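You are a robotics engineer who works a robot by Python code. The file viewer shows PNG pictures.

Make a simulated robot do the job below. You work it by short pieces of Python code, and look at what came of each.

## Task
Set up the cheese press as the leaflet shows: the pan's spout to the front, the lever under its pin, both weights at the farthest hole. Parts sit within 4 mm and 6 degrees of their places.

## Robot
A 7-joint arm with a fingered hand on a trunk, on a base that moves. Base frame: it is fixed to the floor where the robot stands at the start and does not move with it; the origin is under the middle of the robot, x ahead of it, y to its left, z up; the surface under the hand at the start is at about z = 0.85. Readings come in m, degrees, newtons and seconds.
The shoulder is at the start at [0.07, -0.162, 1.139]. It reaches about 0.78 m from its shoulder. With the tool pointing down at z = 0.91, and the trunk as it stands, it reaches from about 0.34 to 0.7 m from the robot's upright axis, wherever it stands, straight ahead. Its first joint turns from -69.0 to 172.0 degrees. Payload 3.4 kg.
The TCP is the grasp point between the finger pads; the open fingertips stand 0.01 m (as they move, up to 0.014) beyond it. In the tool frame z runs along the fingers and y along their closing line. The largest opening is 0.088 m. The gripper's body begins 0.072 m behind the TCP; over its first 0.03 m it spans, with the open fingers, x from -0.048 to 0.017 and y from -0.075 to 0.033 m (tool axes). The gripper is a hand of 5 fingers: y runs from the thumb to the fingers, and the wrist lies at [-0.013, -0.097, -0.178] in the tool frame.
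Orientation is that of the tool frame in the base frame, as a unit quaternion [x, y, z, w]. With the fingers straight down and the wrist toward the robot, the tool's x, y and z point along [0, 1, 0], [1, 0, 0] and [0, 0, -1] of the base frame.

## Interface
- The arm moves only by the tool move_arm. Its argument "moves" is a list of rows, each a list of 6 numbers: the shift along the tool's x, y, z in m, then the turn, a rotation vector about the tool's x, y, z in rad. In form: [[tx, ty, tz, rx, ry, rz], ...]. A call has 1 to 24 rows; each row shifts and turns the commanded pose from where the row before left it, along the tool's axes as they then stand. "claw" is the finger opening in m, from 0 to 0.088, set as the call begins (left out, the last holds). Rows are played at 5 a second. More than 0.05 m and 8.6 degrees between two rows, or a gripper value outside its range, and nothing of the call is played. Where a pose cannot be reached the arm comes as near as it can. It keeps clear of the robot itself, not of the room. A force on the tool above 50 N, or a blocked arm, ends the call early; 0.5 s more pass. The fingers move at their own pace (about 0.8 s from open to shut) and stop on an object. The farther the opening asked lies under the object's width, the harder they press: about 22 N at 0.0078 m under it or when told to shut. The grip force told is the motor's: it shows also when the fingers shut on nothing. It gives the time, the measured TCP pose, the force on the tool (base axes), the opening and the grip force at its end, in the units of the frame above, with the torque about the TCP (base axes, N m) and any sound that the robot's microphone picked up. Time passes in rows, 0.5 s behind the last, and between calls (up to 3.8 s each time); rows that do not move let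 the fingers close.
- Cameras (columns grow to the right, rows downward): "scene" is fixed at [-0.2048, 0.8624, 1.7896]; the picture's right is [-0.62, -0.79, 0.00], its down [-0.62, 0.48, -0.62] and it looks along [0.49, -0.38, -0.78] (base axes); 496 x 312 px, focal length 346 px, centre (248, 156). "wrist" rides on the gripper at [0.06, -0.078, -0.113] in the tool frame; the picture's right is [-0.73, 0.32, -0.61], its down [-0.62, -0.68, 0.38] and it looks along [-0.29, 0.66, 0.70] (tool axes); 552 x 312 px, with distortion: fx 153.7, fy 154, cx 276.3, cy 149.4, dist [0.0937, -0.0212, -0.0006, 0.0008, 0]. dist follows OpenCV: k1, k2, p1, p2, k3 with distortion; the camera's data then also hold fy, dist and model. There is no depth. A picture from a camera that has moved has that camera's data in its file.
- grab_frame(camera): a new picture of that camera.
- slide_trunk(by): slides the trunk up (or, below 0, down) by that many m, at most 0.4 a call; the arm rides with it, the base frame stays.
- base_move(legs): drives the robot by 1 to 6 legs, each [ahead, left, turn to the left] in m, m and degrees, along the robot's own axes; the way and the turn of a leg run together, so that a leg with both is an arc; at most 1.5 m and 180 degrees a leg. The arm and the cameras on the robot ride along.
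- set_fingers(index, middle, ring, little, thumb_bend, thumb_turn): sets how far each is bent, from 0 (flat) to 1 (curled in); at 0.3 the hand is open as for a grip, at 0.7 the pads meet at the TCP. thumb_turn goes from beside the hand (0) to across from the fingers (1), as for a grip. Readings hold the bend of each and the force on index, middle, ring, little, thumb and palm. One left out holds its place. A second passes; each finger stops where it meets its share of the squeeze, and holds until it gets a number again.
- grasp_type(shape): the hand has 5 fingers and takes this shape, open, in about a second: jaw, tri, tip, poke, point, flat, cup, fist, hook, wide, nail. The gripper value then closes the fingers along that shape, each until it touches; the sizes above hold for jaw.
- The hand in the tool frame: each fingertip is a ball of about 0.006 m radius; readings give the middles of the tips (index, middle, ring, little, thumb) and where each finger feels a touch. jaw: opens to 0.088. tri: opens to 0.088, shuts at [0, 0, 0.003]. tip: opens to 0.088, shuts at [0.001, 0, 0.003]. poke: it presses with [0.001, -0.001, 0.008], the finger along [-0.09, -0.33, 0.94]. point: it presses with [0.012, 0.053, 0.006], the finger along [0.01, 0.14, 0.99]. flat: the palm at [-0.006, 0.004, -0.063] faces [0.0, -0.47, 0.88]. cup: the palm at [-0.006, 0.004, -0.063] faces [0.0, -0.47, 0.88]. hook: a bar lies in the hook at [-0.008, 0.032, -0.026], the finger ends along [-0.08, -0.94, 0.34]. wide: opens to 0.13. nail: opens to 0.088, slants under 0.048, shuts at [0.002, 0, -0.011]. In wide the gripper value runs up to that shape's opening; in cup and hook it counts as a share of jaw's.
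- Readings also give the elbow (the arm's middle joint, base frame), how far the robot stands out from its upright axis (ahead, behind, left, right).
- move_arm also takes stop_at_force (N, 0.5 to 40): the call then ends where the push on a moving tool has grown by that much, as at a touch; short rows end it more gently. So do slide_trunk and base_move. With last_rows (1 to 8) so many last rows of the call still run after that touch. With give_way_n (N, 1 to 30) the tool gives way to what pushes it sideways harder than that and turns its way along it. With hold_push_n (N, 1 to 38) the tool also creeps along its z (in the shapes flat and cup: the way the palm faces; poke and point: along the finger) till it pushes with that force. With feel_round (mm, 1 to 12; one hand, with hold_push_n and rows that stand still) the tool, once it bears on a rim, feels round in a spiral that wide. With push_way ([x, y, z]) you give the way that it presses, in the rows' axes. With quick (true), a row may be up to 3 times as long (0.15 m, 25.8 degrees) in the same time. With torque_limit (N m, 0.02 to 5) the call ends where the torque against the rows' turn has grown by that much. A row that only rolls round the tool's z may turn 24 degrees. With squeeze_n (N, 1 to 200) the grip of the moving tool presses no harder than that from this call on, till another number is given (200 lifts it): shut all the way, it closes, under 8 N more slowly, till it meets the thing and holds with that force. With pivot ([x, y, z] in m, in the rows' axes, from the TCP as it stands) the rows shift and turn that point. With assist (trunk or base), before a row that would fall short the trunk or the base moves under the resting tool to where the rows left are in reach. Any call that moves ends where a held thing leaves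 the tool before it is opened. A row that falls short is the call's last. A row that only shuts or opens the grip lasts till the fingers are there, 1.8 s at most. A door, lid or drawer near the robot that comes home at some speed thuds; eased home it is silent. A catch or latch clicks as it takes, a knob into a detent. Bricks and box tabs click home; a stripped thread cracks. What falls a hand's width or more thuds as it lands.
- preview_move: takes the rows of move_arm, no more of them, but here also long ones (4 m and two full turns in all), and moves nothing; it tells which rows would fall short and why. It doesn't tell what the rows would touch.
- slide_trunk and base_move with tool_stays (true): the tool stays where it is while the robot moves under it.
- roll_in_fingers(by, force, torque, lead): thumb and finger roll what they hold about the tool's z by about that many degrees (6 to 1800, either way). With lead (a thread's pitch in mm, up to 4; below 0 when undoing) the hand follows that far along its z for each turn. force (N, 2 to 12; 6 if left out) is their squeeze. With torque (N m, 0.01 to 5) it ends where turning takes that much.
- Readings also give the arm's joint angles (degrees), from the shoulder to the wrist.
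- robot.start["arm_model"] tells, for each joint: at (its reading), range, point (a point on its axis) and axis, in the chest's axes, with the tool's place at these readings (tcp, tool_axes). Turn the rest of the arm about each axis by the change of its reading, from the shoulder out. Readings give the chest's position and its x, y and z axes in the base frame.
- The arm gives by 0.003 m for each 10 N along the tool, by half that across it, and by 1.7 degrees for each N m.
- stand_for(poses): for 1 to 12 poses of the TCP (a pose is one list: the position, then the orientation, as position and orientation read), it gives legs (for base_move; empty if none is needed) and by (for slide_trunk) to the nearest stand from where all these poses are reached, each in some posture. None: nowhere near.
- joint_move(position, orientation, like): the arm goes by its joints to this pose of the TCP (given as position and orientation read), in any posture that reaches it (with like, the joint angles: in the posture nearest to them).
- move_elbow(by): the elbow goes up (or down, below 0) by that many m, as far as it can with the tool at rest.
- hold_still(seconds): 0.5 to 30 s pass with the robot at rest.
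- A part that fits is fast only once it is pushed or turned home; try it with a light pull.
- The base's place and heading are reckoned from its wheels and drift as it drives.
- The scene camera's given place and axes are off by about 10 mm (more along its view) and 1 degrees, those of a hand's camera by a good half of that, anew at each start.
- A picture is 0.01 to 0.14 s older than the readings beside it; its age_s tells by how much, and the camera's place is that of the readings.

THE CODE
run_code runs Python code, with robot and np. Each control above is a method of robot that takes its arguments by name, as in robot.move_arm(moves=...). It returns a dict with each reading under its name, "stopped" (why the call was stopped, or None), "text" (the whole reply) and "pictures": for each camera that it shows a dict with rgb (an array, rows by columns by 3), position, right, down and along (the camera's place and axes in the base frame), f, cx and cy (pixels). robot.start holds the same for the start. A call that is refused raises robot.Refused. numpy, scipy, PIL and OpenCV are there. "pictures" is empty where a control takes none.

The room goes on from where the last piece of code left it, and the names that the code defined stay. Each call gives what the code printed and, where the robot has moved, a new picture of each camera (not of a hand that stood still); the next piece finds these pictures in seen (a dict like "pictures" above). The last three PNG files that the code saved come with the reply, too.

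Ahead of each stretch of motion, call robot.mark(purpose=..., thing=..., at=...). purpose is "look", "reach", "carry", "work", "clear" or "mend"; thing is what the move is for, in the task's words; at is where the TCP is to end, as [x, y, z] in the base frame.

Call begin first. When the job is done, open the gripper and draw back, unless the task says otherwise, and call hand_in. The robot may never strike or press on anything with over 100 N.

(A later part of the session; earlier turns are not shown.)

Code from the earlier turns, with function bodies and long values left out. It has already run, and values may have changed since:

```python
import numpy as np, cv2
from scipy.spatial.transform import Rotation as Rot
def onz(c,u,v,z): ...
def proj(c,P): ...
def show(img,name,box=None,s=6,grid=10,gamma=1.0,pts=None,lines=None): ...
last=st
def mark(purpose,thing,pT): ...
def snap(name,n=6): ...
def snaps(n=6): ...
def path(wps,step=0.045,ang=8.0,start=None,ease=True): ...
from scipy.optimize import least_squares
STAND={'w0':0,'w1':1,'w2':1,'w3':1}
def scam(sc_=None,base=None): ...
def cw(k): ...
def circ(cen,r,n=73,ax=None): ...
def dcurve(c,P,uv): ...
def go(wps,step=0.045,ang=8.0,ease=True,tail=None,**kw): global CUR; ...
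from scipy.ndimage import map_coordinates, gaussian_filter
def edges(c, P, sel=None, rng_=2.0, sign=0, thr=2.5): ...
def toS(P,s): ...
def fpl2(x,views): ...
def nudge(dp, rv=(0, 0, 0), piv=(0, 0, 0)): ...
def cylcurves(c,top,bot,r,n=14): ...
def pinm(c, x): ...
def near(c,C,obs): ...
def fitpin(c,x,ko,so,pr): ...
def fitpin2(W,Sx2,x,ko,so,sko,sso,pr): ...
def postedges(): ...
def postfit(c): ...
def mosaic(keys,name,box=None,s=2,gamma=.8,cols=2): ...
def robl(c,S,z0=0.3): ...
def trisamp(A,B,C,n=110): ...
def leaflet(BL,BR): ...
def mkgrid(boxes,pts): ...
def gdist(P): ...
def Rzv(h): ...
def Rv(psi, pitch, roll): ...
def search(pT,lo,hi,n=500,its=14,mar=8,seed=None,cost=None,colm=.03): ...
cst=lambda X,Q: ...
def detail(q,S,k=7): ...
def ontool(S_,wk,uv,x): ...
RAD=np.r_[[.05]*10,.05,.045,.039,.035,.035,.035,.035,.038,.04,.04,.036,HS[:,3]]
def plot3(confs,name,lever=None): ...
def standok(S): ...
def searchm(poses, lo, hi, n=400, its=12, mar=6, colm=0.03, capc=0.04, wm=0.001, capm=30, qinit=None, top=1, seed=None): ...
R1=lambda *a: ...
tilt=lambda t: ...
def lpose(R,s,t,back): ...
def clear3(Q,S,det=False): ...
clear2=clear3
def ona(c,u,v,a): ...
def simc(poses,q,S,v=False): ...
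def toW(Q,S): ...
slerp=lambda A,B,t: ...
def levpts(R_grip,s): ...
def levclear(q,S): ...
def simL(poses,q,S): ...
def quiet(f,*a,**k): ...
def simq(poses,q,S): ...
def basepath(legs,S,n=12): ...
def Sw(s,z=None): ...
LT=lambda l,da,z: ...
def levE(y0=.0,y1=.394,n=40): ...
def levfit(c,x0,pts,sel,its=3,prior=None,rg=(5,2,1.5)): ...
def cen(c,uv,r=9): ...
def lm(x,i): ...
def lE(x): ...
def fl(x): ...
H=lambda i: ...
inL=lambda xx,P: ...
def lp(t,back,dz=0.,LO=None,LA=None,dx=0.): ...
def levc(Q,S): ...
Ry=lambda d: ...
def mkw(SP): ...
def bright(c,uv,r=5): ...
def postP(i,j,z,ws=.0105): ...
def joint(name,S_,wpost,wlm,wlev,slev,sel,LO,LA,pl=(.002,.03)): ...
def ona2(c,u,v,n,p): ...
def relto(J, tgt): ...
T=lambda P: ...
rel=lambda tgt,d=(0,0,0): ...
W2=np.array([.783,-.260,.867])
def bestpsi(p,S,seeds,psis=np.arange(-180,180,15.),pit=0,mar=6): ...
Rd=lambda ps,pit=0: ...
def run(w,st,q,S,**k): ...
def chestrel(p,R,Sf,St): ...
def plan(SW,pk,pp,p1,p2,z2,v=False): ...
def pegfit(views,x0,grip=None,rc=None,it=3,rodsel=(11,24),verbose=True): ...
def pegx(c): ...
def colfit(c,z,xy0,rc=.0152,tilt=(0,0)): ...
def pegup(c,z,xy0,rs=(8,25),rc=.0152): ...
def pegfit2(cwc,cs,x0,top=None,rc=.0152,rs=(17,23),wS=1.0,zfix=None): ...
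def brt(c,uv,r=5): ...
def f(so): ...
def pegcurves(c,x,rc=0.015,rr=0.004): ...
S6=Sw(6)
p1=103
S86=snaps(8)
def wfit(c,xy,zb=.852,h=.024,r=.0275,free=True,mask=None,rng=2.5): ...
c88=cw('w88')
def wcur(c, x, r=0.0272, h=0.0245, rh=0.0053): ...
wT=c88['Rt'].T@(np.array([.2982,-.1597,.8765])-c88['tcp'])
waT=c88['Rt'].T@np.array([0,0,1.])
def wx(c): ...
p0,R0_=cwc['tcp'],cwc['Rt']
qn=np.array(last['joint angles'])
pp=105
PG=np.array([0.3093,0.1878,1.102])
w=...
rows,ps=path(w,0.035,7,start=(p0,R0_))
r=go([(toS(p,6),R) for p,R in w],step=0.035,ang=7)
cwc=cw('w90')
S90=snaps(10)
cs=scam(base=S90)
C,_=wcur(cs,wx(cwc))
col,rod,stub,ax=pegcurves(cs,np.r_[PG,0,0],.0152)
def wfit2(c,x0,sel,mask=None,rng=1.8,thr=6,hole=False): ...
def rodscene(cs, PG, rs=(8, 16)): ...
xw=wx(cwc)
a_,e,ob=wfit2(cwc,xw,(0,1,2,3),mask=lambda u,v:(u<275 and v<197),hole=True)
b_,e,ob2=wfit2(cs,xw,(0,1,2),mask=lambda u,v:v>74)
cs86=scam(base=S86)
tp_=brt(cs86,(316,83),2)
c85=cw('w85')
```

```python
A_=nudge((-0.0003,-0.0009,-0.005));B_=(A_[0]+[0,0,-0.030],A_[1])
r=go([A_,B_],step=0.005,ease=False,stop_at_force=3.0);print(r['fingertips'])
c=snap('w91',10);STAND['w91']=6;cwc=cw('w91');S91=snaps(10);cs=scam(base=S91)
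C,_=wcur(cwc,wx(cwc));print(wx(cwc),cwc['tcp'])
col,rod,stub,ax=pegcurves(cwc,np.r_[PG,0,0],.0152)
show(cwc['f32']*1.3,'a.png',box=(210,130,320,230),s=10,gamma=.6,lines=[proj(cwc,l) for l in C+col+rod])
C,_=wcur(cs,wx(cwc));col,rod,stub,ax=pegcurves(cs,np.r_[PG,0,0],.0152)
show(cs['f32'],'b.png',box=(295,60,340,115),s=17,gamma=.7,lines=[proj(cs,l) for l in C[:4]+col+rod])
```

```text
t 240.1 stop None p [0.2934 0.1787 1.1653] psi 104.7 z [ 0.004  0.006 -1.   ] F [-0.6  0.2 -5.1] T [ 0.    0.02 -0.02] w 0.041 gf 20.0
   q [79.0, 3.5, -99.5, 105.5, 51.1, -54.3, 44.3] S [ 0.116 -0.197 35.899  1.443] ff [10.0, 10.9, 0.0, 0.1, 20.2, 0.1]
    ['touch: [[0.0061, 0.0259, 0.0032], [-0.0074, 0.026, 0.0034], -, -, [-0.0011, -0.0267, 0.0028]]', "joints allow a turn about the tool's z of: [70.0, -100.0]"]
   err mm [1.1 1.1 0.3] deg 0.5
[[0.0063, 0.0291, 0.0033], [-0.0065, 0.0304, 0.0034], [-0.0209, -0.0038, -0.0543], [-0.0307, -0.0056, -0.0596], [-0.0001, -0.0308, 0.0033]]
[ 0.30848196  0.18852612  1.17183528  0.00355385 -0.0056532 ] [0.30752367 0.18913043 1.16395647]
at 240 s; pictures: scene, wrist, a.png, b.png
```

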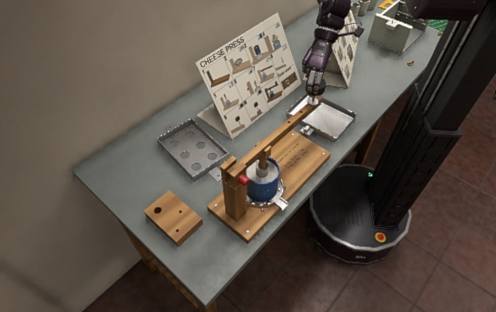

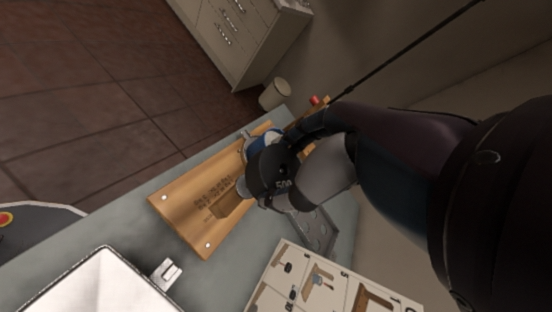

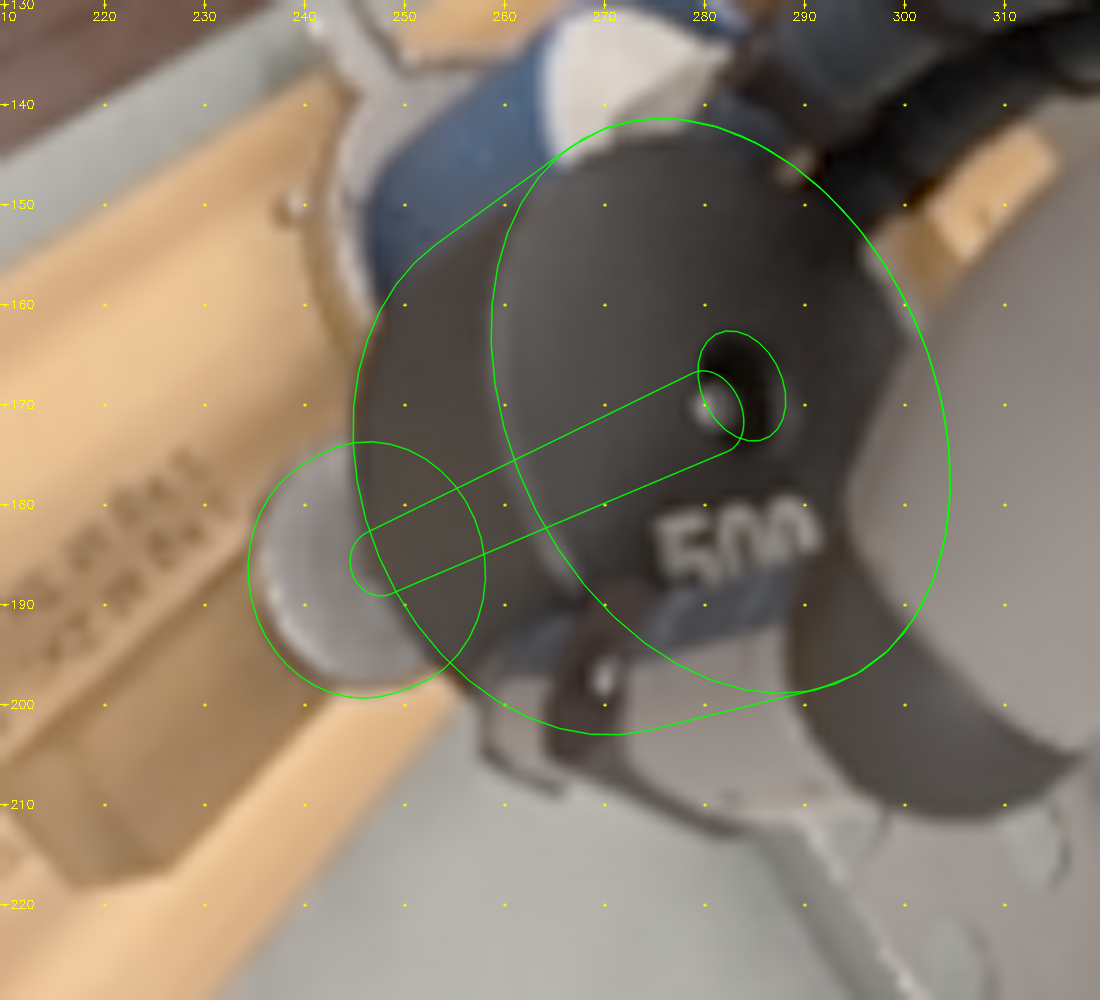

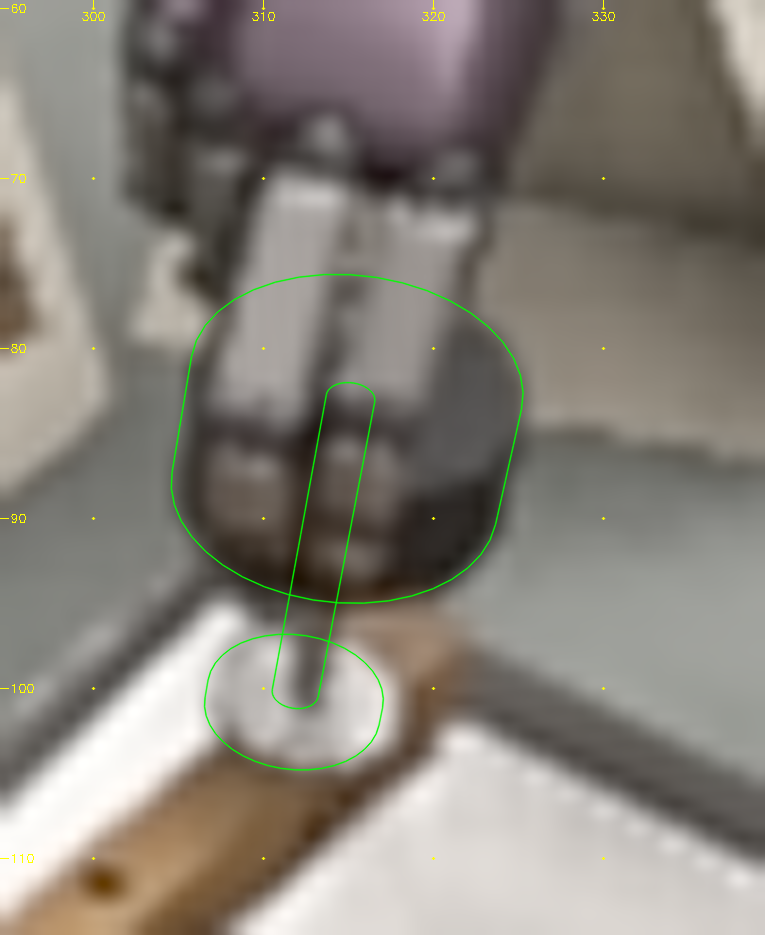

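```python
A_=nudge((0.0003,-0.0003,-0.053))
r=go([A_],step=0.005,ease=False,stop_at_force=4.0);print(r['fingertips'])
c=snap('w92',10);STAND['w92']=6;cwc=cw('w92');S92=snaps(10);cs=scam(base=S92)
C,_=wcur(cwc,wx(cwc));print(wx(cwc),cwc['tcp'])
col,rod,stub,ax=pegcurves(cwc,np.r_[PG,0,0],.0152)
show(cwc['f32']*1.3,'a.png',box=(210,130,320,230),s=10,gamma=.6,lines=[proj(cwc,l) for l in C+col+rod])
C,_=wcur(cs,wx(cwc));col,rod,stub,ax=pegcurves(cs,np.r_[PG,0,0],.0152)
show(cs['f32'],'b.png',box=(280,65,340,125),s=15,gamma=.7,lines=[proj(cs,l) for l in C[:4]])
```

```text
t 242.8 stop stopped in row 11: the force on the tool changed by as much as was asked; the commanded pose now lies on the row's line, as far along as the tool got p [0.2937 0.1794 1.1223] psi 104.8 z [ 0.004  0.006 -1.   ] F [-0.  -0.8 -3.5] T [ 0.02 -0.    0.  ] w 0.0409 gf 20.9
   q [74.2, 3.2, -103.0, 101.6, 45.7, -50.7, 44.2] S [ 0.116 -0.196 35.899  1.444] ff [10.3, 10.9, 0.0, 0.0, 20.9, 0.0]
    ['touch: [[0.0058, 0.0259, 0.0027], [-0.0077, 0.0259, 0.0034], -, -, [0.0007, -0.0271, 0.0027]]', "joints allow a turn about the tool's z of: [70.0, -20.0]", "stopped in row 11: the force on the tool changed by as much as was asked; the commanded pose now lies on the row's line, as far along as the tool got"]
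   err mm [ 1.2  2.2 10.3] deg 0.4
[[0.0063, 0.0291, 0.0033], [-0.0071, 0.0294, 0.0025], [-0.0209, -0.0038, -0.0543], [-0.0307, -0.0056, -0.0596], [0.0019, -0.0309, 0.0038]]
[ 0.30976201  0.18825103  1.12829467  0.00518832 -0.00595303] [0.30880674 0.18886935 1.12041658]
at 243 s; pictures: scene, wrist, a.png, b.png
```

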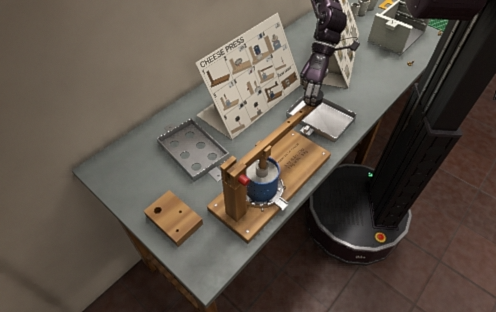

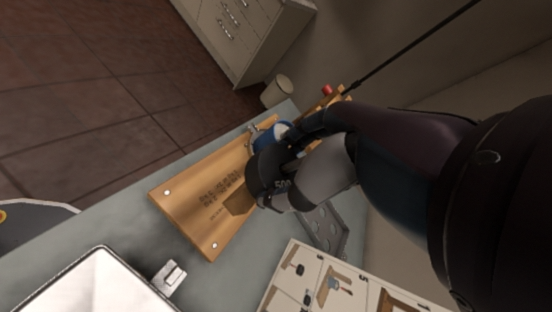

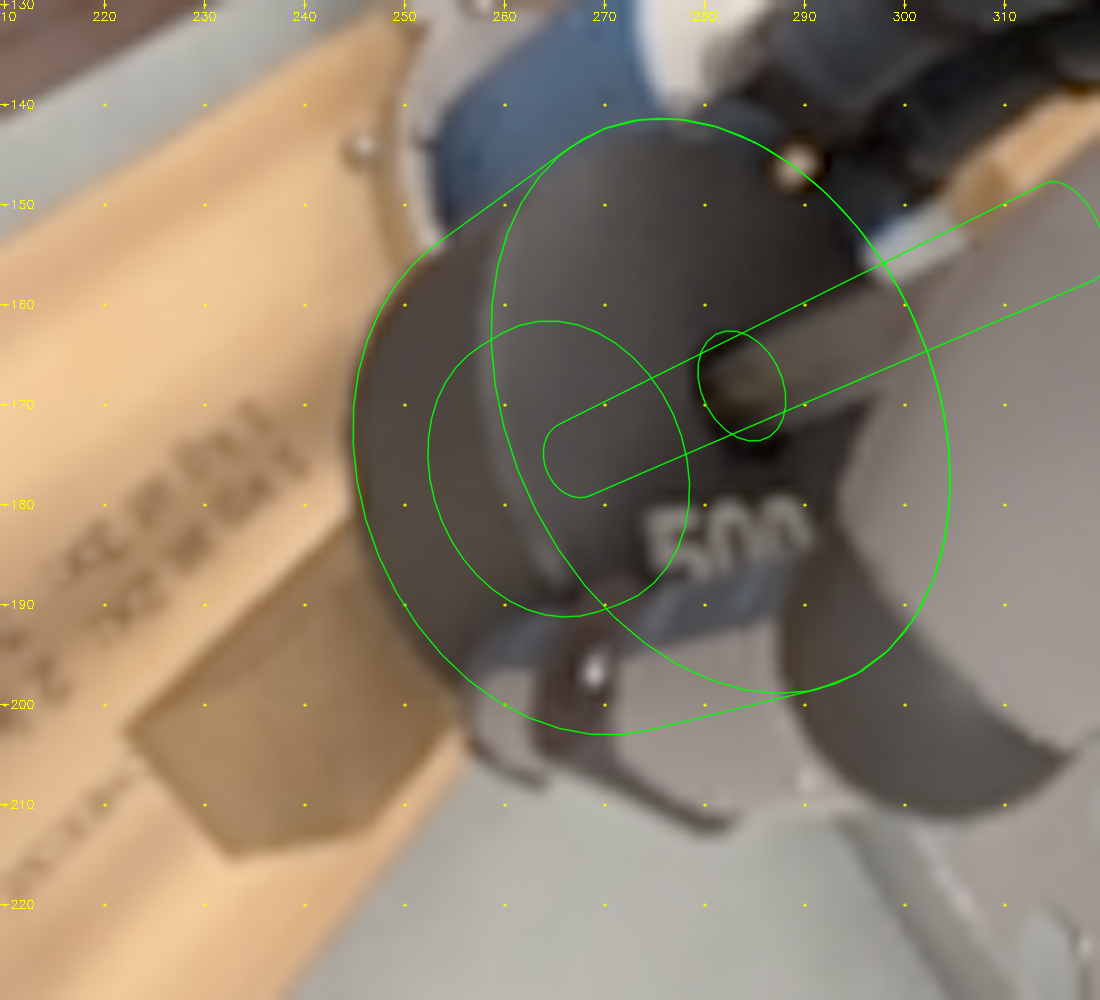

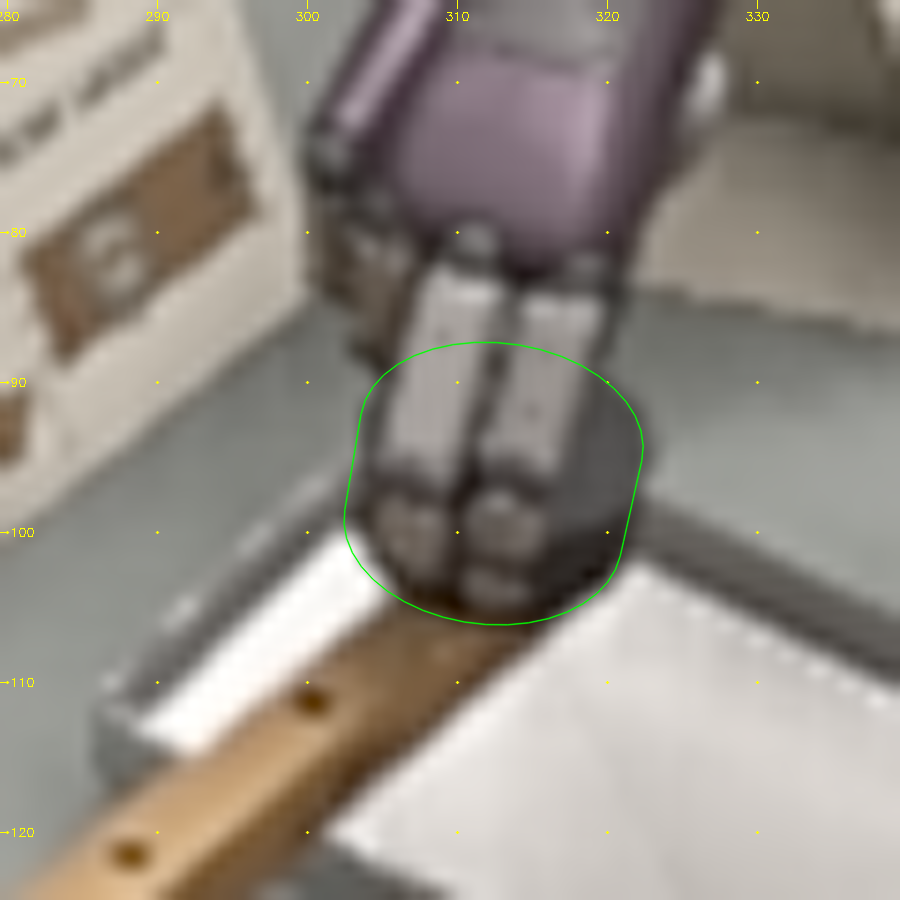

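```python
S6=Sw(6);qn=np.array(last['joint angles']);p0,R0_=cwc['tcp'],cwc['Rt'];print(S6,W2,proj(cs,W2))
top=(p0+[0,0,.075],R0_);IGN=False
Q,e,c_,m=simq(path([top],start=(p0,R0_))[1],qn,S6);qt=Q[-1];print(qt.round())
res=[]
for p2 in (-60,-45,-35,-20,0,20,40,60,80,100):
  for z2 in (1.25,1.30,1.35,1.40):
    SZ=S6[:3]+(z2,);hi=(W2+[0,0,min(S6[3]-z2+.17,.3)],Rd(p2))
    w=[(np.array([.55,.0,1.2]),Rd((pp+p2)/2,8)),(np.array([.73,-.22,1.17]),Rd(p2,5)),hi]
    a=run(w,top,qt,S6);b=run([(W2,Rd(p2))],(hi[0]-[0,0,S6[3]-z2],Rd(p2)),a[0][-1],SZ)
    print(p2,z2,'e %.3f cl %.3f m %.0f j6 %.0f'%a[1:],a[0][-1].round(),'| e %.3f cl %.3f m %.0f j6 %.0f'%b[1:],b[0][-1].round())
```

```text
(np.float64(0.13243447966336971), np.float64(-0.1869003962431176), np.float64(35.995757950681366), np.float64(1.4436)) [ 0.783 -0.26   0.867] [[275.73775188  43.52467607]]
[ 83.   4. -97. 107.  56. -56.  44.]
-60 1.25 e 0.018 cl 0.060 m 2 j6 59 [ 110.   52. -145.   84.   75.  -75.  131.] | e 0.000 cl 0.034 m 3 j6 63 [  91.   45. -143.   72.   74.  -63.  136.]
-60 1.3 e 0.018 cl 0.060 m 2 j6 59 [ 110.   52. -145.   84.   75.  -75.  131.] | e 0.000 cl 0.034 m 3 j6 58 [  82.   41. -142.   62.   76.  -58.  136.]
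-60 1.35 e 0.019 cl 0.060 m 2 j6 59 [ 103.   50. -144.   81.   74.  -71.  134.] | e 0.000 cl 0.034 m 3 j6 53 [  71.   35. -139.   48.   79.  -53.  132.]
-60 1.4 e 0.018 cl 0.060 m 2 j6 59 [  95.   47. -143.   75.   74.  -66.  136.] | e 0.001 cl 0.025 m 4 j6 50 [  53.   23. -130.   12.   91.  -50.  112.]
-45 1.25 e 0.008 cl 0.054 m 2 j6 59 [ 112.   57. -144.   91.   65.  -71.  123.] | e 0.000 cl 0.034 m 3 j6 58 [  93.   50. -144.   79.   62.  -58.  132.]
-45 1.3 e 0.008 cl 0.054 m 2 j6 59 [ 112.   57. -144.   91.   65.  -71.  123.] | e 0.000 cl 0.034 m 3 j6 53 [  83.   45. -142.   70.   62.  -53.  134.]
-45 1.35 e 0.009 cl 0.054 m 2 j6 59 [ 105.   55. -144.   88.   64.  -67.  127.] | e 0.000 cl 0.034 m 3 j6 47 [  73.   40. -140.   58.   65.  -47.  133.]
-45 1.4 e 0.008 cl 0.054 m 2 j6 59 [  97.   51. -144.   82.   62.  -61.  131.] | e 0.000 cl 0.034 m 4 j6 41 [  61.   32. -137.   38.   72.  -41.  125.]
-35 1.25 e 0.001 cl 0.050 m 2 j6 59 [ 113.   61. -145.   95.   60.  -67.  117.] | e 0.000 cl 0.034 m 2 j6 54 [  94.   53. -144.   83.   55.  -54.  128.]
-35 1.3 e 0.001 cl 0.050 m 2 j6 59 [ 113.   61. -145.   95.   60.  -67.  117.] | e 0.000 cl 0.034 m 2 j6 49 [  84.   48. -143.   74.   54.  -49.  131.]
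-35 1.35 e 0.001 cl 0.050 m 2 j6 59 [ 107.   58. -145.   92.   58.  -62.  121.] | e 0.000 cl 0.034 m 3 j6 43 [  74.   42. -141.   62.   55.  -43.  132.]
-35 1.4 e 0.000 cl 0.050 m 2 j6 57 [  97.   55. -144.   86.   55.  -57.  126.] | e 0.000 cl 0.034 m 3 j6 37 [  63.   35. -139.   45.   61.  -37.  128.]
-20 1.25 e 0.000 cl 0.048 m 2 j6 59 [ 105.   70. -130.   98.   51.  -64.  100.] | e 0.000 cl 0.014 m 14 j6 51 [  88.   61. -133.   87.   43.  -51.  115.]
-20 1.3 e 0.000 cl 0.048 m 2 j6 59 [ 105.   70. -130.   98.   51.  -64.  100.] | e 0.000 cl 0.027 m 14 j6 46 [  80.   56. -133.   78.   40.  -46.  121.]
-20 1.35 e 0.000 cl 0.048 m 2 j6 59 [ 100.   68. -131.   95.   48.  -60.  105.] | e 0.000 cl 0.034 m 14 j6 39 [  70.   49. -132.   67.   39.  -39.  125.]
-20 1.4 e 0.000 cl 0.048 m 2 j6 55 [  89.   64. -128.   89.   43.  -55.  111.] | e 0.000 cl 0.034 m 18 j6 33 [  60.   42. -128.   51.   41.  -33.  124.]
0 1.25 e 0.000 cl 0.049 m 10 j6 58 [ 76.  79. -93.  99.  48. -58.  73.] | e 0.000 cl -0.023 m 30 j6 44 [ 64.  70. -98.  87.  36. -44.  86.]
0 1.3 e 0.000 cl 0.049 m 10 j6 58 [ 76.  79. -93.  99.  48. -58.  73.] | e 0.000 cl -0.007 m 27 j6 39 [ 58.  65. -99.  79.  31. -39.  92.]
0 1.35 e 0.000 cl 0.049 m 10 j6 53 [ 72.  76. -95.  96.  44. -53.  77.] | e 0.000 cl 0.004 m 32 j6 32 [  53.   58. -100.   68.   27.  -32.   97.]
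0 1.4 e 0.000 cl 0.049 m 10 j6 47 [ 67.  72. -98.  90.  38. -47.  84.] | e 0.000 cl 0.010 m 38 j6 24 [  47.   49. -100.   52.   25.  -24.  100.]
20 1.25 e 0.000 cl 0.049 m 12 j6 43 [ 78.  82. -96.  96.  59. -43.  46.] | e 0.000 cl -0.020 m 46 j6 27 [  65.   73. -101.   84.   46.  -27.   61.]
20 1.3 e 0.000 cl 0.049 m 12 j6 43 [ 78.  82. -96.  96.  59. -43.  46.] | e 0.000 cl -0.007 m 43 j6 21 [  58.   67. -101.   75.   39.  -21.   68.]
20 1.35 e 0.000 cl 0.049 m 12 j6 37 [ 74.  79. -99.  93.  55. -37.  51.] | e 0.000 cl 0.001 m 45 j6 15 [ 51.  60. -99.  64.  33. -15.  74.]
20 1.4 e 0.000 cl 0.049 m 12 j6 30 [  69.   75. -102.   87.   48.  -30.   58.] | e 0.000 cl 0.006 m 44 j6 6 [  46.   50. -100.   47.   32.   -6.   77.]
40 1.25 e 0.000 cl 0.052 m 15 j6 33 [  82.   82. -101.   89.   86.  -34.    5.] | e 0.000 cl -0.017 m 41 j6 16 [  69.   73. -106.   77.   92.  -16.    1.]
40 1.3 e 0.000 cl 0.052 m 15 j6 33 [  82.   82. -101.   89.   86.  -34.    5.] | e 0.000 cl -0.006 m 41 j6 11 [  59.   67. -102.   67.  106.  -11.  -14.]
40 1.35 e 0.000 cl 0.052 m 15 j6 28 [  78.   79. -104.   86.   86.  -28.    5.] | e 0.000 cl -0.007 m 40 j6 11 [ 43.  59. -84.  54. 119. -13. -36.]
40 1.4 e 0.000 cl 0.052 m 15 j6 19 [  73.   75. -107.   80.   90.  -19.    3.] | e 0.000 cl -0.007 m 30 j6 11 [ 34.  46. -64.  32. 129. -21. -62.]
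60 1.25 e 0.000 cl 0.046 m 18 j6 28 [  85.   79. -105.   78.  117.  -39.  -40.] | e 0.000 cl -0.013 m 26 j6 28 [  66.   70. -102.   65.  138.  -28.  -62.]
60 1.3 e 0.000 cl 0.046 m 18 j6 28 [  85.   79. -105.   78.  117.  -39.  -40.] | e 0.000 cl -0.004 m 16 j6 27 [ 55.  63. -96.  54. 148. -28. -74.]
60 1.35 e 0.000 cl 0.046 m 18 j6 29 [  80.   77. -106.   75.  123.  -34.  -46.] | e 0.000 cl 0.001 m 9 j6 27 [ 47.  53. -88.  37. 155. -33. -86.]
60 1.4 e 0.000 cl 0.046 m 18 j6 28 [  71.   72. -105.   69.  134.  -29.  -57.] | e 0.027 cl 0.004 m 6 j6 28 [ 40.  45. -81.  24. 157. -36. -95.]
80 1.25 e 0.000 cl 0.042 m 22 j6 30 [  83.   74. -102.   65.  133.  -54.  -71.] | e 0.000 cl -0.009 m 15 j6 48 [  65.   63. -100.   49.  149.  -48.  -89.]
80 1.3 e 0.000 cl 0.042 m 22 j6 30 [  83.   74. -102.   65.  133.  -54.  -71.] | e 0.000 cl -0.001 m 9 j6 48 [ 56.  54. -96.  32. 155. -52. -99.]
80 1.35 e 0.000 cl 0.042 m 22 j6 31 [  77.   71. -103.   61.  139.  -50.  -77.] | e 0.025 cl 0.008 m 4 j6 49 [  49.   48.  -93.   22.  160.  -52. -106.]
80 1.4 e 0.000 cl 0.042 m 17 j6 31 [  69.   66. -102.   53.  147.  -48.  -86.] | e 0.039 cl 0.017 m 4 j6 44 [  43.   48.  -88.   29.  160.  -44. -108.]
100 1.25 e 0.000 cl 0.016 m 8 j6 32 [ 79.  65. -97.  48. 137. -73. -93.] | e 0.000 cl -0.025 m 4 j6 71 [  62.   47.  -94.   15.  147.  -77. -113.]
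100 1.3 e 0.000 cl 0.016 m 8 j6 32 [ 79.  65. -97.  48. 137. -73. -93.] | e 0.020 cl -0.012 m 2 j6 71 [  56.   40.  -91.    4.  151.  -78. -119.]
100 1.35 e 0.000 cl 0.016 m 10 j6 31 [ 74.  62. -97.  43. 140. -71. -98.] | e 0.038 cl 0.016 m 5 j6 59 [  51.   50.  -91.   29.  152.  -59. -116.]
100 1.4 e 0.000 cl 0.016 m 9 j6 32 [  66.   55.  -96.   29.  146.  -72. -107.] | e 0.061 cl 0.019 m 4 j6 54 [  46.   48.  -90.   29.  155.  -54. -119.]
at 243 s; pictures: none, as the robot has not moved
```

```python
for p2 in (-25,-30,-35):
    w=[(p0+[0,0,.055],R0_),(np.array([.335,.175,1.205]),Rd(98)),(np.array([.55,.0,1.21]),Rd((pp+p2)/2,8)),(np.array([.735,-.215,1.17]),Rd(p2+3,5)),(W2+[0,0,.21],Rd(p2)),(W2+[0,0,.13],Rd(p2))]
    rows,ps=path(w,0.045,8,start=(p0,R0_));print(p2);IGN=False;q1=simc(ps,qn,S6,p2==-30)
    SZ=S6[:3]+(S6[3]-.07,)
    q2=simc([(W2+[0,0,dz],Rd(p2)) for dz in (.06,.04,.02,.002)],q1,SZ,p2==-30)
    print(detail(q2,SZ) if 0 else '')
```

```text
-25
n 23 err 0.0000 clear 0.048 (h0.000,-0.025,0.002 @0) margin 2 [  77.   53. -131.   74.   43.  -47.  124.]
n 4 err 0.0000 clear 0.040 (fore4 @3) margin 16 [  66.   45. -130.   59.   44.  -39.  126.]

-30
     [0.309 0.189 1.144] [  77.    3. -101.  104.   49.  -52.   44.] e 0.000 cl 0.047 m 26 h0.000,-0.025,0.002
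     [0.312 0.187 1.187] [ 82.   4. -98. 107.  53. -57.  46.] e 0.000 cl 0.090 m 24 h0.000,-0.025,0.002
     [0.342 0.171 1.205] [ 83.   9. -96. 113.  53. -61.  52.] e 0.000 cl 0.109 m 20 h0.008,0.024,0.003
     [0.369 0.153 1.207] [ 83.  14. -96. 117.  48. -65.  60.] e 0.000 cl 0.116 m 16 h0.008,0.024,0.003
     [0.396 0.133 1.208] [ 82.  19. -96. 122.  44. -69.  66.] e 0.000 cl 0.131 m 12 h0.008,0.024,0.003
     [0.425 0.111 1.209] [ 82.  24. -95. 126.  40. -73.  71.] e 0.000 cl 0.152 m 8 h0.008,0.024,0.003
     [0.453 0.088 1.209] [ 81.  30. -95. 129.  38. -76.  76.] e 0.000 cl 0.166 m 5 h0.008,0.024,0.003
     [0.481 0.064 1.21 ] [ 81.  35. -96. 132.  35. -79.  81.] e 0.000 cl 0.173 m 2 h0.008,0.024,0.003
     [0.508 0.04  1.21 ] [  86.   39. -102.  134.   34.  -79.   89.] e 0.000 cl 0.179 m 2 h-0.008,0.024,0.003
     [0.534 0.015 1.21 ] [  91.   43. -108.  135.   32.  -79.   97.] e 0.000 cl 0.165 m 2 h-0.008,0.024,0.003
     [ 0.559 -0.009  1.21 ] [  96.   46. -115.  135.   32.  -79.  104.] e 0.000 cl 0.145 m 2 h-0.008,0.024,0.003
     [ 0.582 -0.034  1.209] [ 100.   48. -120.  135.   34.  -79.  109.] e 0.000 cl 0.128 m 2 h-0.008,0.024,0.003
     [ 0.605 -0.06   1.207] [ 104.   51. -125.  134.   35.  -79.  113.] e 0.000 cl 0.113 m 2 h-0.008,0.024,0.003
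     [ 0.627 -0.087  1.204] [ 107.   53. -130.  132.   37.  -79.  117.] e 0.000 cl 0.101 m 2 h-0.008,0.024,0.003
     [ 0.649 -0.114  1.2  ] [ 110.   55. -133.  129.   38.  -79.  119.] e 0.000 cl 0.091 m 2 h-0.008,0.024,0.003
     [ 0.67  -0.14   1.194] [ 111.   58. -135.  126.   40.  -79.  121.] e 0.000 cl 0.087 m 2 h0.008,0.024,0.003
     [ 0.691 -0.166  1.188] [ 111.   59. -137.  122.   43.  -79.  123.] e 0.000 cl 0.087 m 2 h0.000,-0.025,0.002
     [ 0.713 -0.192  1.179] [ 110.   61. -137.  116.   45.  -79.  124.] e 0.000 cl 0.093 m 2 h0.000,-0.025,0.002
     [ 0.735 -0.215  1.17 ] [ 108.   61. -137.  110.   48.  -78.  125.] e 0.000 cl 0.099 m 3 h0.010,0.040,-0.030
     [ 0.76  -0.239  1.143] [ 105.   62. -138.  102.   48.  -70.  121.] e 0.000 cl 0.074 m 9 h0.010,0.040,-0.030
     [ 0.777 -0.255  1.107] [  99.   60. -138.   93.   49.  -62.  120.] e 0.000 cl 0.056 m 9 h0.010,0.040,-0.030
     [ 0.783 -0.26   1.064] [  92.   57. -138.   85.   50.  -55.  122.] e 0.000 cl 0.049 m 9 h0.010,0.040,-0.030
     [ 0.783 -0.26   1.021] [  84.   53. -137.   78.   48.  -50.  126.] e 0.000 cl 0.049 m 10 h0.010,0.040,-0.030
     [ 0.783 -0.26   0.997] [  79.   50. -137.   73.   48.  -47.  128.] e 0.000 cl 0.049 m 10 h0.010,0.040,-0.030
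n 24 err 0.0000 clear 0.047 (h0.000,-0.025,0.002 @0) margin 2 [  79.   50. -137.   73.   48.  -47.  128.]
     [ 0.783 -0.26   0.927] [  79.   50. -137.   73.   48.  -47.  128.] e 0.000 cl 0.049 m 10 h0.010,0.040,-0.030
     [ 0.783 -0.26   0.907] [  75.   47. -136.   68.   48.  -45.  129.] e 0.000 cl 0.049 m 11 h0.010,0.040,-0.030
     [ 0.783 -0.26   0.887] [  72.   45. -136.   63.   49.  -42.  130.] e 0.000 cl 0.049 m 11 h0.010,0.040,-0.030
     [ 0.783 -0.26   0.869] [  68.   42. -136.   58.   50.  -40.  129.] e 0.000 cl 0.042 m 11 h0.008,0.024,0.003
n 4 err 0.0000 clear 0.042 (h0.008,0.024,0.003 @3) margin 10 [  68.   42. -136.   58.   50.  -40.  129.]

-35
n 24 err 0.0000 clear 0.048 (h0.000,-0.025,0.002 @0) margin 2 [  81.   47. -140.   71.   53.  -48.  131.]
n 4 err 0.0000 clear 0.042 (h0.008,0.024,0.003 @3) margin 7 [  69.   40. -138.   56.   56.  -41.  131.]
at 243 s; pictures: none, as the robot has not moved
```

```python
p2=-28;res=[]
rng=np.random.default_rng(1)
def mkw(v):
    return [(p0+[0,0,.055],R0_),(np.array([.335,.175,1.203]),R1(v[0],v[1],0)),(np.array([.535,-.02,1.19]),R1(v[2],v[3],v[4])),(np.array([.725,-.21,1.165]),R1(v[5],v[6],v[7])),(W2+[0,0,.21],R1(p2,v[8],0)),(W2+[0,0,.13],Rd(p2))]
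def score(v):
    rows,ps=path(mkw(v),0.06,11,start=(p0,R0_));Q,e,c_,m=simq(ps,qn,S6)
    return min(m.min(),14)+min(1000*c_[2:].min()-30,15)-3000*e-.3*len(ps)-.02*np.abs(np.diff(Q,axis=0)).sum()-.04*np.abs(v[[1,3,4,6,7,8]]).sum(),m.min(),c_[2:].min(),Q
v=np.array([98,2,45,18,0,-15,15,0,4.]);b=score(v)
import time;t=time.time()
while time.time()-t<35:
    u=v+rng.normal(size=9)*[1.5,1,8,4,4,5,4,4,2]*(rng.random(9)<.4);u[0]=np.clip(u[0],92,105);u[1]=np.clip(u[1],-4,4);s=score(u)
    if s[0]>b[0]: v,b=u,s
print(v.round(),b[:3]);VW=v.round()
rows,ps=path(mkw(VW),0.045,8,start=(p0,R0_));q1=simc(ps,qn,S6,True)
print(robot.preview_move(moves=rows[:24])['text'],len(rows))
```

```text
[99.  0. 58. -5.  3.  6. -1. -1. -0.] (np.float64(16.767305065341336), np.float64(14.35020186049232), np.float64(0.048813185059511044))
     [0.309 0.189 1.145] [  77.    3. -101.  104.   49.  -52.   44.] e 0.000 cl 0.048 m 26 h0.000,-0.025,0.002
     [0.314 0.186 1.188] [ 82.   4. -98. 108.  54. -57.  46.] e 0.000 cl 0.091 m 24 h0.000,-0.025,0.002
     [0.348 0.166 1.203] [ 83.  11. -96. 113.  54. -60.  51.] e 0.000 cl 0.107 m 21 h0.008,0.024,0.003
     [0.383 0.138 1.202] [ 83.  18. -96. 118.  52. -62.  56.] e 0.000 cl 0.116 m 19 h0.008,0.024,0.003
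     [0.415 0.107 1.2  ] [ 83.  26. -96. 122.  51. -64.  59.] e 0.000 cl 0.136 m 17 h0.008,0.024,0.003
     [0.446 0.074 1.198] [ 82.  33. -96. 126.  50. -65.  62.] e 0.000 cl 0.166 m 16 h0.008,0.024,0.003
     [0.476 0.042 1.195] [ 82.  41. -96. 129.  50. -65.  63.] e 0.000 cl 0.180 m 15 h0.008,0.024,0.003
     [0.507 0.009 1.193] [ 82.  48. -96. 130.  50. -64.  63.] e 0.000 cl 0.171 m 14 h0.000,-0.025,0.002
     [ 0.538 -0.023  1.19 ] [ 82.  55. -97. 130.  51. -64.  64.] e 0.000 cl 0.144 m 14 h0.000,-0.025,0.002
     [ 0.57  -0.055  1.187] [ 81.  61. -97. 130.  49. -64.  66.] e 0.000 cl 0.121 m 14 h-0.008,0.024,0.003
     [ 0.601 -0.086  1.185] [ 81.  67. -97. 128.  48. -64.  67.] e 0.000 cl 0.095 m 16 h-0.008,0.024,0.003
     [ 0.632 -0.118  1.182] [ 80.  71. -97. 126.  47. -63.  69.] e 0.000 cl 0.074 m 18 h-0.008,0.024,0.003
     [ 0.662 -0.149  1.178] [ 80.  75. -97. 123.  46. -63.  71.] e 0.000 cl 0.066 m 18 h0.008,0.024,0.003
     [ 0.69  -0.177  1.174] [ 79.  77. -97. 119.  45. -63.  74.] e 0.000 cl 0.080 m 18 h0.008,0.024,0.003
     [ 0.715 -0.2    1.168] [ 79.  77. -97. 114.  44. -64.  78.] e 0.000 cl 0.105 m 17 h0.000,-0.025,0.002
     [ 0.734 -0.218  1.161] [ 78.  77. -97. 110.  43. -65.  83.] e 0.000 cl 0.097 m 16 h-0.008,0.040,-0.030
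     [ 0.752 -0.234  1.147] [ 76.  75. -97. 105.  42. -66.  88.] e 0.000 cl 0.079 m 15 h0.010,0.040,-0.030
     [ 0.769 -0.248  1.126] [ 74.  72. -98.  99.  41. -66.  94.] e 0.000 cl 0.062 m 15 h0.010,0.040,-0.030
     [ 0.78  -0.257  1.1  ] [ 71.  69. -98.  92.  41. -66. 101.] e 0.000 cl 0.051 m 15 h0.010,0.040,-0.030
     [ 0.783 -0.26   1.066] [ 67.  64. -99.  86.  40. -66. 108.] e 0.000 cl 0.049 m 15 h0.010,0.040,-0.030
     [ 0.783 -0.26   1.022] [  63.   60. -100.   78.   38.  -60.  111.] e 0.000 cl 0.049 m 21 h0.010,0.040,-0.030
     [ 0.783 -0.26   0.997] [  60.   57. -101.   73.   37.  -57.  113.] e 0.000 cl 0.049 m 24 h0.010,0.040,-0.030
n 22 err 0.0000 clear 0.048 (h0.000,-0.025,0.002 @0) margin 14 [  60.   57. -101.   73.   37.  -57.  113.]
every row is in reach
fingertips at the last pose, as now bent (base frame): [[0.833, -0.134, 0.994], [0.828, -0.147, 0.994], [0.793, -0.151, 1.052], [0.788, -0.16, 1.056], [0.774, -0.121, 0.994]] 22
at 243 s; pictures: scene, wrist
```

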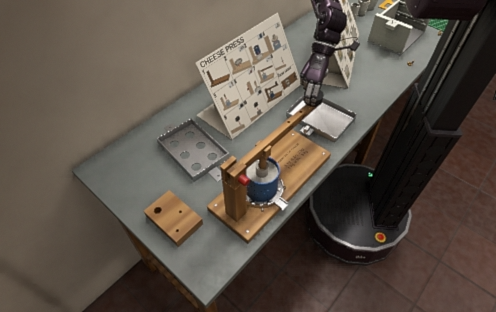

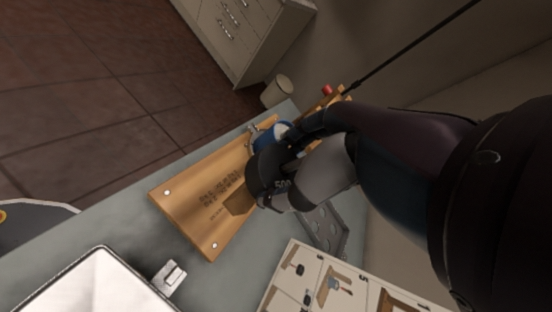

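```python
for dzT in (0.0,.04,.07,.1):
    SZ=S6[:3]+(S6[3]-dzT,);print(dzT)
    q2=simc([(W2+[0,0,dz],Rd(p2)) for dz in np.linspace(.13-dzT,.002,5)],q1,SZ,True)
print(RAD)
```

```text
0.0
     [ 0.783 -0.26   0.997] [  60.   57. -101.   73.   37.  -57.  113.] e 0.000 cl 0.049 m 24 h0.010,0.040,-0.030
     [ 0.783 -0.26   0.965] [  56.   53. -101.   66.   36.  -52.  114.] e 0.000 cl 0.049 m 29 h0.010,0.040,-0.030
     [ 0.783 -0.26   0.933] [  53.   47. -102.   57.   36.  -47.  114.] e 0.000 cl 0.049 m 34 h0.010,0.040,-0.030
     [ 0.783 -0.26   0.901] [  49.   41. -102.   44.   38.  -41.  113.] e 0.000 cl 0.045 m 40 fore5
     [ 0.783 -0.26   0.869] [ 44.  28. -99.  18.  48. -30. 100.] e 0.000 cl 0.018 m 16 fore4
n 5 err 0.0000 clear 0.018 (fore4 @4) margin 16 [ 44.  28. -99.  18.  48. -30. 100.]
0.04
     [ 0.783 -0.26   0.957] [  60.   57. -101.   73.   37.  -57.  113.] e 0.000 cl 0.049 m 24 h0.010,0.040,-0.030
     [ 0.783 -0.26   0.935] [  57.   54. -101.   68.   36.  -54.  114.] e 0.000 cl 0.049 m 27 h0.010,0.040,-0.030
     [ 0.783 -0.26   0.913] [  55.   51. -102.   63.   36.  -51.  114.] e 0.000 cl 0.049 m 30 h0.010,0.040,-0.030
     [ 0.783 -0.26   0.891] [  52.   47. -102.   56.   36.  -47.  114.] e 0.000 cl 0.038 m 34 fore5
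     [ 0.783 -0.26   0.869] [  50.   43. -102.   48.   37.  -43.  114.] e 0.000 cl 0.023 m 38 fore4
n 5 err 0.0000 clear 0.023 (fore4 @4) margin 24 [  50.   43. -102.   48.   37.  -43.  114.]
0.07
     [ 0.783 -0.26   0.927] [  60.   57. -101.   73.   37.  -57.  113.] e 0.000 cl 0.049 m 24 h0.010,0.040,-0.030
     [ 0.783 -0.26   0.912] [  58.   55. -101.   70.   37.  -55.  113.] e 0.000 cl 0.045 m 26 fore5
     [ 0.783 -0.26   0.898] [  57.   53. -101.   67.   36.  -53.  114.] e 0.000 cl 0.038 m 28 fore4
     [ 0.783 -0.26   0.884] [  55.   51. -101.   63.   36.  -51.  114.] e 0.000 cl 0.029 m 30 fore4
     [ 0.783 -0.26   0.869] [  53.   49. -102.   58.   36.  -48.  114.] e 0.000 cl 0.021 m 33 fore4
n 5 err 0.0000 clear 0.021 (fore4 @4) margin 24 [  53.   49. -102.   58.   36.  -48.  114.]
0.1
     [ 0.783 -0.26   0.897] [  60.   57. -101.   73.   37.  -57.  113.] e 0.000 cl 0.030 m 24 fore4
     [ 0.783 -0.26   0.89 ] [  59.   56. -101.   72.   37.  -56.  113.] e 0.000 cl 0.027 m 25 fore4
     [ 0.783 -0.26   0.883] [  58.   55. -101.   70.   37.  -55.  113.] e 0.000 cl 0.023 m 26 fore4
     [ 0.783 -0.26   0.876] [  57.   54. -101.   69.   36.  -54.  114.] e 0.000 cl 0.019 m 27 fore4
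     [ 0.783 -0.26   0.869] [  57.   53. -101.   67.   36.  -53.  114.] e 0.000 cl 0.016 m 28 fore4
n 5 err 0.0000 clear 0.016 (fore4 @4) margin 24 [  57.   53. -101.   67.   36.  -53.  114.]
[0.05  0.05  0.05  0.05  0.05  0.05  0.05  0.05  0.05  0.05  0.05  0.045
 0.039 0.035 0.035 0.035 0.035 0.038 0.04  0.04  0.036 0.006 0.006 0.007
 0.007 0.008 0.009 0.011 0.007 0.008 0.009 0.011 0.011 0.009 0.008 0.007
 0.011 0.008 0.007 0.021 0.02  0.018 0.021 0.02  0.018 0.009 0.013 0.02
 0.017 0.01  0.034]
at 243 s; pictures: none, as the robot has not moved
```

```python
def mkw(v):
    return [(p0+[0,0,.055],R0_),(np.array([.335,.175,1.203]),R1(v[0],0,0)),(np.array([.535,-.02,1.195]),R1(v[1],v[2],v[3])),(np.array([.725,-.21,1.17]),R1(v[4],v[5],v[6])),(W2+[0,0,.21],Rd(v[7]*.9+v[4]*.1)),(W2+[0,0,.13],Rd(v[7]))]
def score(v):
    rows,ps=path(mkw(v),0.06,11,start=(p0,R0_));Q,e,c_,m=simq(ps,qn,S6)
    SZ=S6[:3]+(S6[3]-.06,);Q2,e2,c2,m2=simq([(W2+[0,0,dz],Rd(v[7])) for dz in (.05,.025,.002)],Q[-1],SZ)
    d,_=clear2(Q2[-1],SZ,det=True);ca=d[0,:21].min();ch=d[0,39:].min()
    return min(m.min(),m2.min(),9)+min(1000*c_[2:].min()-30,15)+min(1000*ca,55)+min(1000*ch,45)-3000*max(e,e2)-.3*len(ps)-.02*np.abs(np.diff(Q,axis=0)).sum()-.04*np.abs(v[[2,3,5,6]]).sum(),min(m.min(),m2.min()),c_[2:].min(),ca,ch,Q2[-1].round()
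v=np.array([98,48,0,0,-15,0,0,-42.]);b=score(v);print(b)
t=time.time()
while time.time()-t<40:
    u=v+rng.normal(size=8)*[1.5,8,4,4,5,4,4,4]*(rng.random(8)<.4);u[0]=np.clip(u[0],92,105);s=score(u)
    if s[0]>b[0]: v,b=u,s
print(v.round(),b);VW=v.round()
rows,ps=path(mkw(VW),0.045,8,start=(p0,R0_));q1=simc(ps,qn,S6,True)
SZ=S6[:3]+(S6[3]-.06,);q2=simc([(W2+[0,0,dz],Rd(VW[7])) for dz in np.linspace(.07,.002,4)],q1,SZ,True)
```

```text
(np.float64(83.27141186860733), np.float64(2.0), np.float64(0.05182414576349159), np.float64(0.034098755717277524), np.float64(0.07300000404127406), array([  55.,   42., -106.,   49.,   47.,  -52.,  120.]))
[ 95.  30. -11.  -2. -33.   4.  -7. -43.] (np.float64(101.02198223837382), np.float64(2.0), np.float64(0.05273307400090621), np.float64(0.05416571736335754), np.float64(0.07300000406246955), array([  66.,   36., -138.,   48.,   66.,  -43.,  130.]))
     [0.309 0.189 1.144] [  77.    3. -101.  104.   49.  -52.   44.] e 0.000 cl 0.047 m 26 h0.000,-0.025,0.002
     [0.311 0.188 1.185] [ 81.   4. -98. 107.  53. -57.  47.] e 0.000 cl 0.088 m 24 h0.000,-0.025,0.002
     [0.335 0.175 1.203] [ 83.   8. -96. 112.  52. -62.  54.] e 0.000 cl 0.106 m 19 h0.008,0.024,0.003
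     [0.358 0.159 1.203] [ 83.  11. -95. 115.  50. -66.  60.] e 0.000 cl 0.109 m 15 h0.008,0.024,0.003
     [0.38  0.14  1.202] [ 83.  15. -95. 118.  50. -71.  66.] e 0.000 cl 0.117 m 10 h0.008,0.024,0.003
     [0.404 0.117 1.202] [ 83.  19. -95. 121.  50. -74.  71.] e 0.000 cl 0.131 m 7 h0.008,0.024,0.003
     [0.428 0.093 1.201] [ 83.  24. -95. 124.  50. -78.  76.] e 0.000 cl 0.152 m 3 h0.008,0.024,0.003
     [0.452 0.068 1.2  ] [ 85.  28. -97. 126.  51. -79.  82.] e 0.000 cl 0.165 m 2 h0.008,0.024,0.003
     [0.476 0.042 1.198] [  89.   33. -101.  128.   53.  -79.   88.] e 0.000 cl 0.171 m 2 h-0.008,0.036,-0.012
     [0.5   0.016 1.197] [  91.   37. -104.  129.   54.  -79.   92.] e 0.000 cl 0.177 m 2 h-0.008,0.036,-0.012
     [ 0.524 -0.009  1.196] [  94.   41. -108.  128.   56.  -79.   95.] e 0.000 cl 0.156 m 2 h-0.008,0.036,-0.012
     [ 0.547 -0.032  1.194] [  98.   44. -112.  128.   57.  -79.  100.] e 0.000 cl 0.136 m 2 h-0.008,0.036,-0.012
     [ 0.57  -0.055  1.193] [ 102.   46. -118.  128.   57.  -79.  105.] e 0.000 cl 0.120 m 2 h-0.008,0.036,-0.012
     [ 0.593 -0.079  1.191] [ 106.   47. -124.  127.   56.  -79.  109.] e 0.000 cl 0.104 m 2 h-0.008,0.024,0.003
     [ 0.616 -0.102  1.189] [ 109.   49. -130.  125.   57.  -79.  114.] e 0.000 cl 0.088 m 2 h0.008,0.024,0.003
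     [ 0.638 -0.125  1.187] [ 112.   50. -135.  123.   57.  -79.  117.] e 0.000 cl 0.076 m 2 h0.008,0.024,0.003
     [ 0.661 -0.148  1.184] [ 113.   50. -139.  119.   58.  -79.  121.] e 0.000 cl 0.075 m 2 h0.008,0.024,0.003
     [ 0.684 -0.171  1.18 ] [ 114.   50. -142.  115.   59.  -79.  124.] e 0.000 cl 0.085 m 2 h0.000,-0.025,0.002
     [ 0.707 -0.193  1.175] [ 114.   50. -144.  110.   60.  -79.  126.] e 0.000 cl 0.089 m 2 h0.000,-0.025,0.002
     [ 0.731 -0.215  1.167] [ 112.   52. -144.  104.   61.  -78.  127.] e 0.000 cl 0.102 m 3 h0.010,0.040,-0.030
     [ 0.757 -0.238  1.141] [ 108.   54. -145.   97.   60.  -72.  126.] e 0.000 cl 0.077 m 2 h0.010,0.040,-0.030
     [ 0.777 -0.255  1.107] [ 101.   54. -144.   88.   60.  -64.  127.] e 0.000 cl 0.058 m 3 h0.010,0.040,-0.030
     [ 0.783 -0.26   1.064] [  93.   51. -143.   81.   60.  -58.  130.] e 0.000 cl 0.053 m 4 h0.010,0.040,-0.030
     [ 0.783 -0.26   1.021] [  85.   47. -142.   73.   60.  -54.  133.] e 0.000 cl 0.053 m 5 h0.010,0.040,-0.030
     [ 0.783 -0.26   0.997] [  81.   45. -141.   68.   61.  -51.  133.] e 0.000 cl 0.053 m 6 h0.010,0.040,-0.030
n 25 err 0.0000 clear 0.047 (h0.000,-0.025,0.002 @0) margin 2 [  81.   45. -141.   68.   61.  -51.  133.]
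     [ 0.783 -0.26   0.937] [  81.   45. -141.   68.   61.  -51.  133.] e 0.000 cl 0.045 m 6 fore9
     [ 0.783 -0.26   0.914] [  76.   42. -140.   63.   62.  -48.  133.] e 0.000 cl 0.047 m 7 fore9
     [ 0.783 -0.26   0.892] [  71.   39. -139.   56.   63.  -46.  132.] e 0.000 cl 0.051 m 8 fore9
     [ 0.783 -0.26   0.869] [  66.   36. -138.   48.   66.  -43.  129.] e 0.000 cl 0.042 m 9 h0.008,0.024,0.003
n 4 err 0.0000 clear 0.042 (h0.008,0.024,0.003 @3) margin 6 [  66.   36. -138.   48.   66.  -43.  129.]
at 243 s; pictures: none, as the robot has not moved
```

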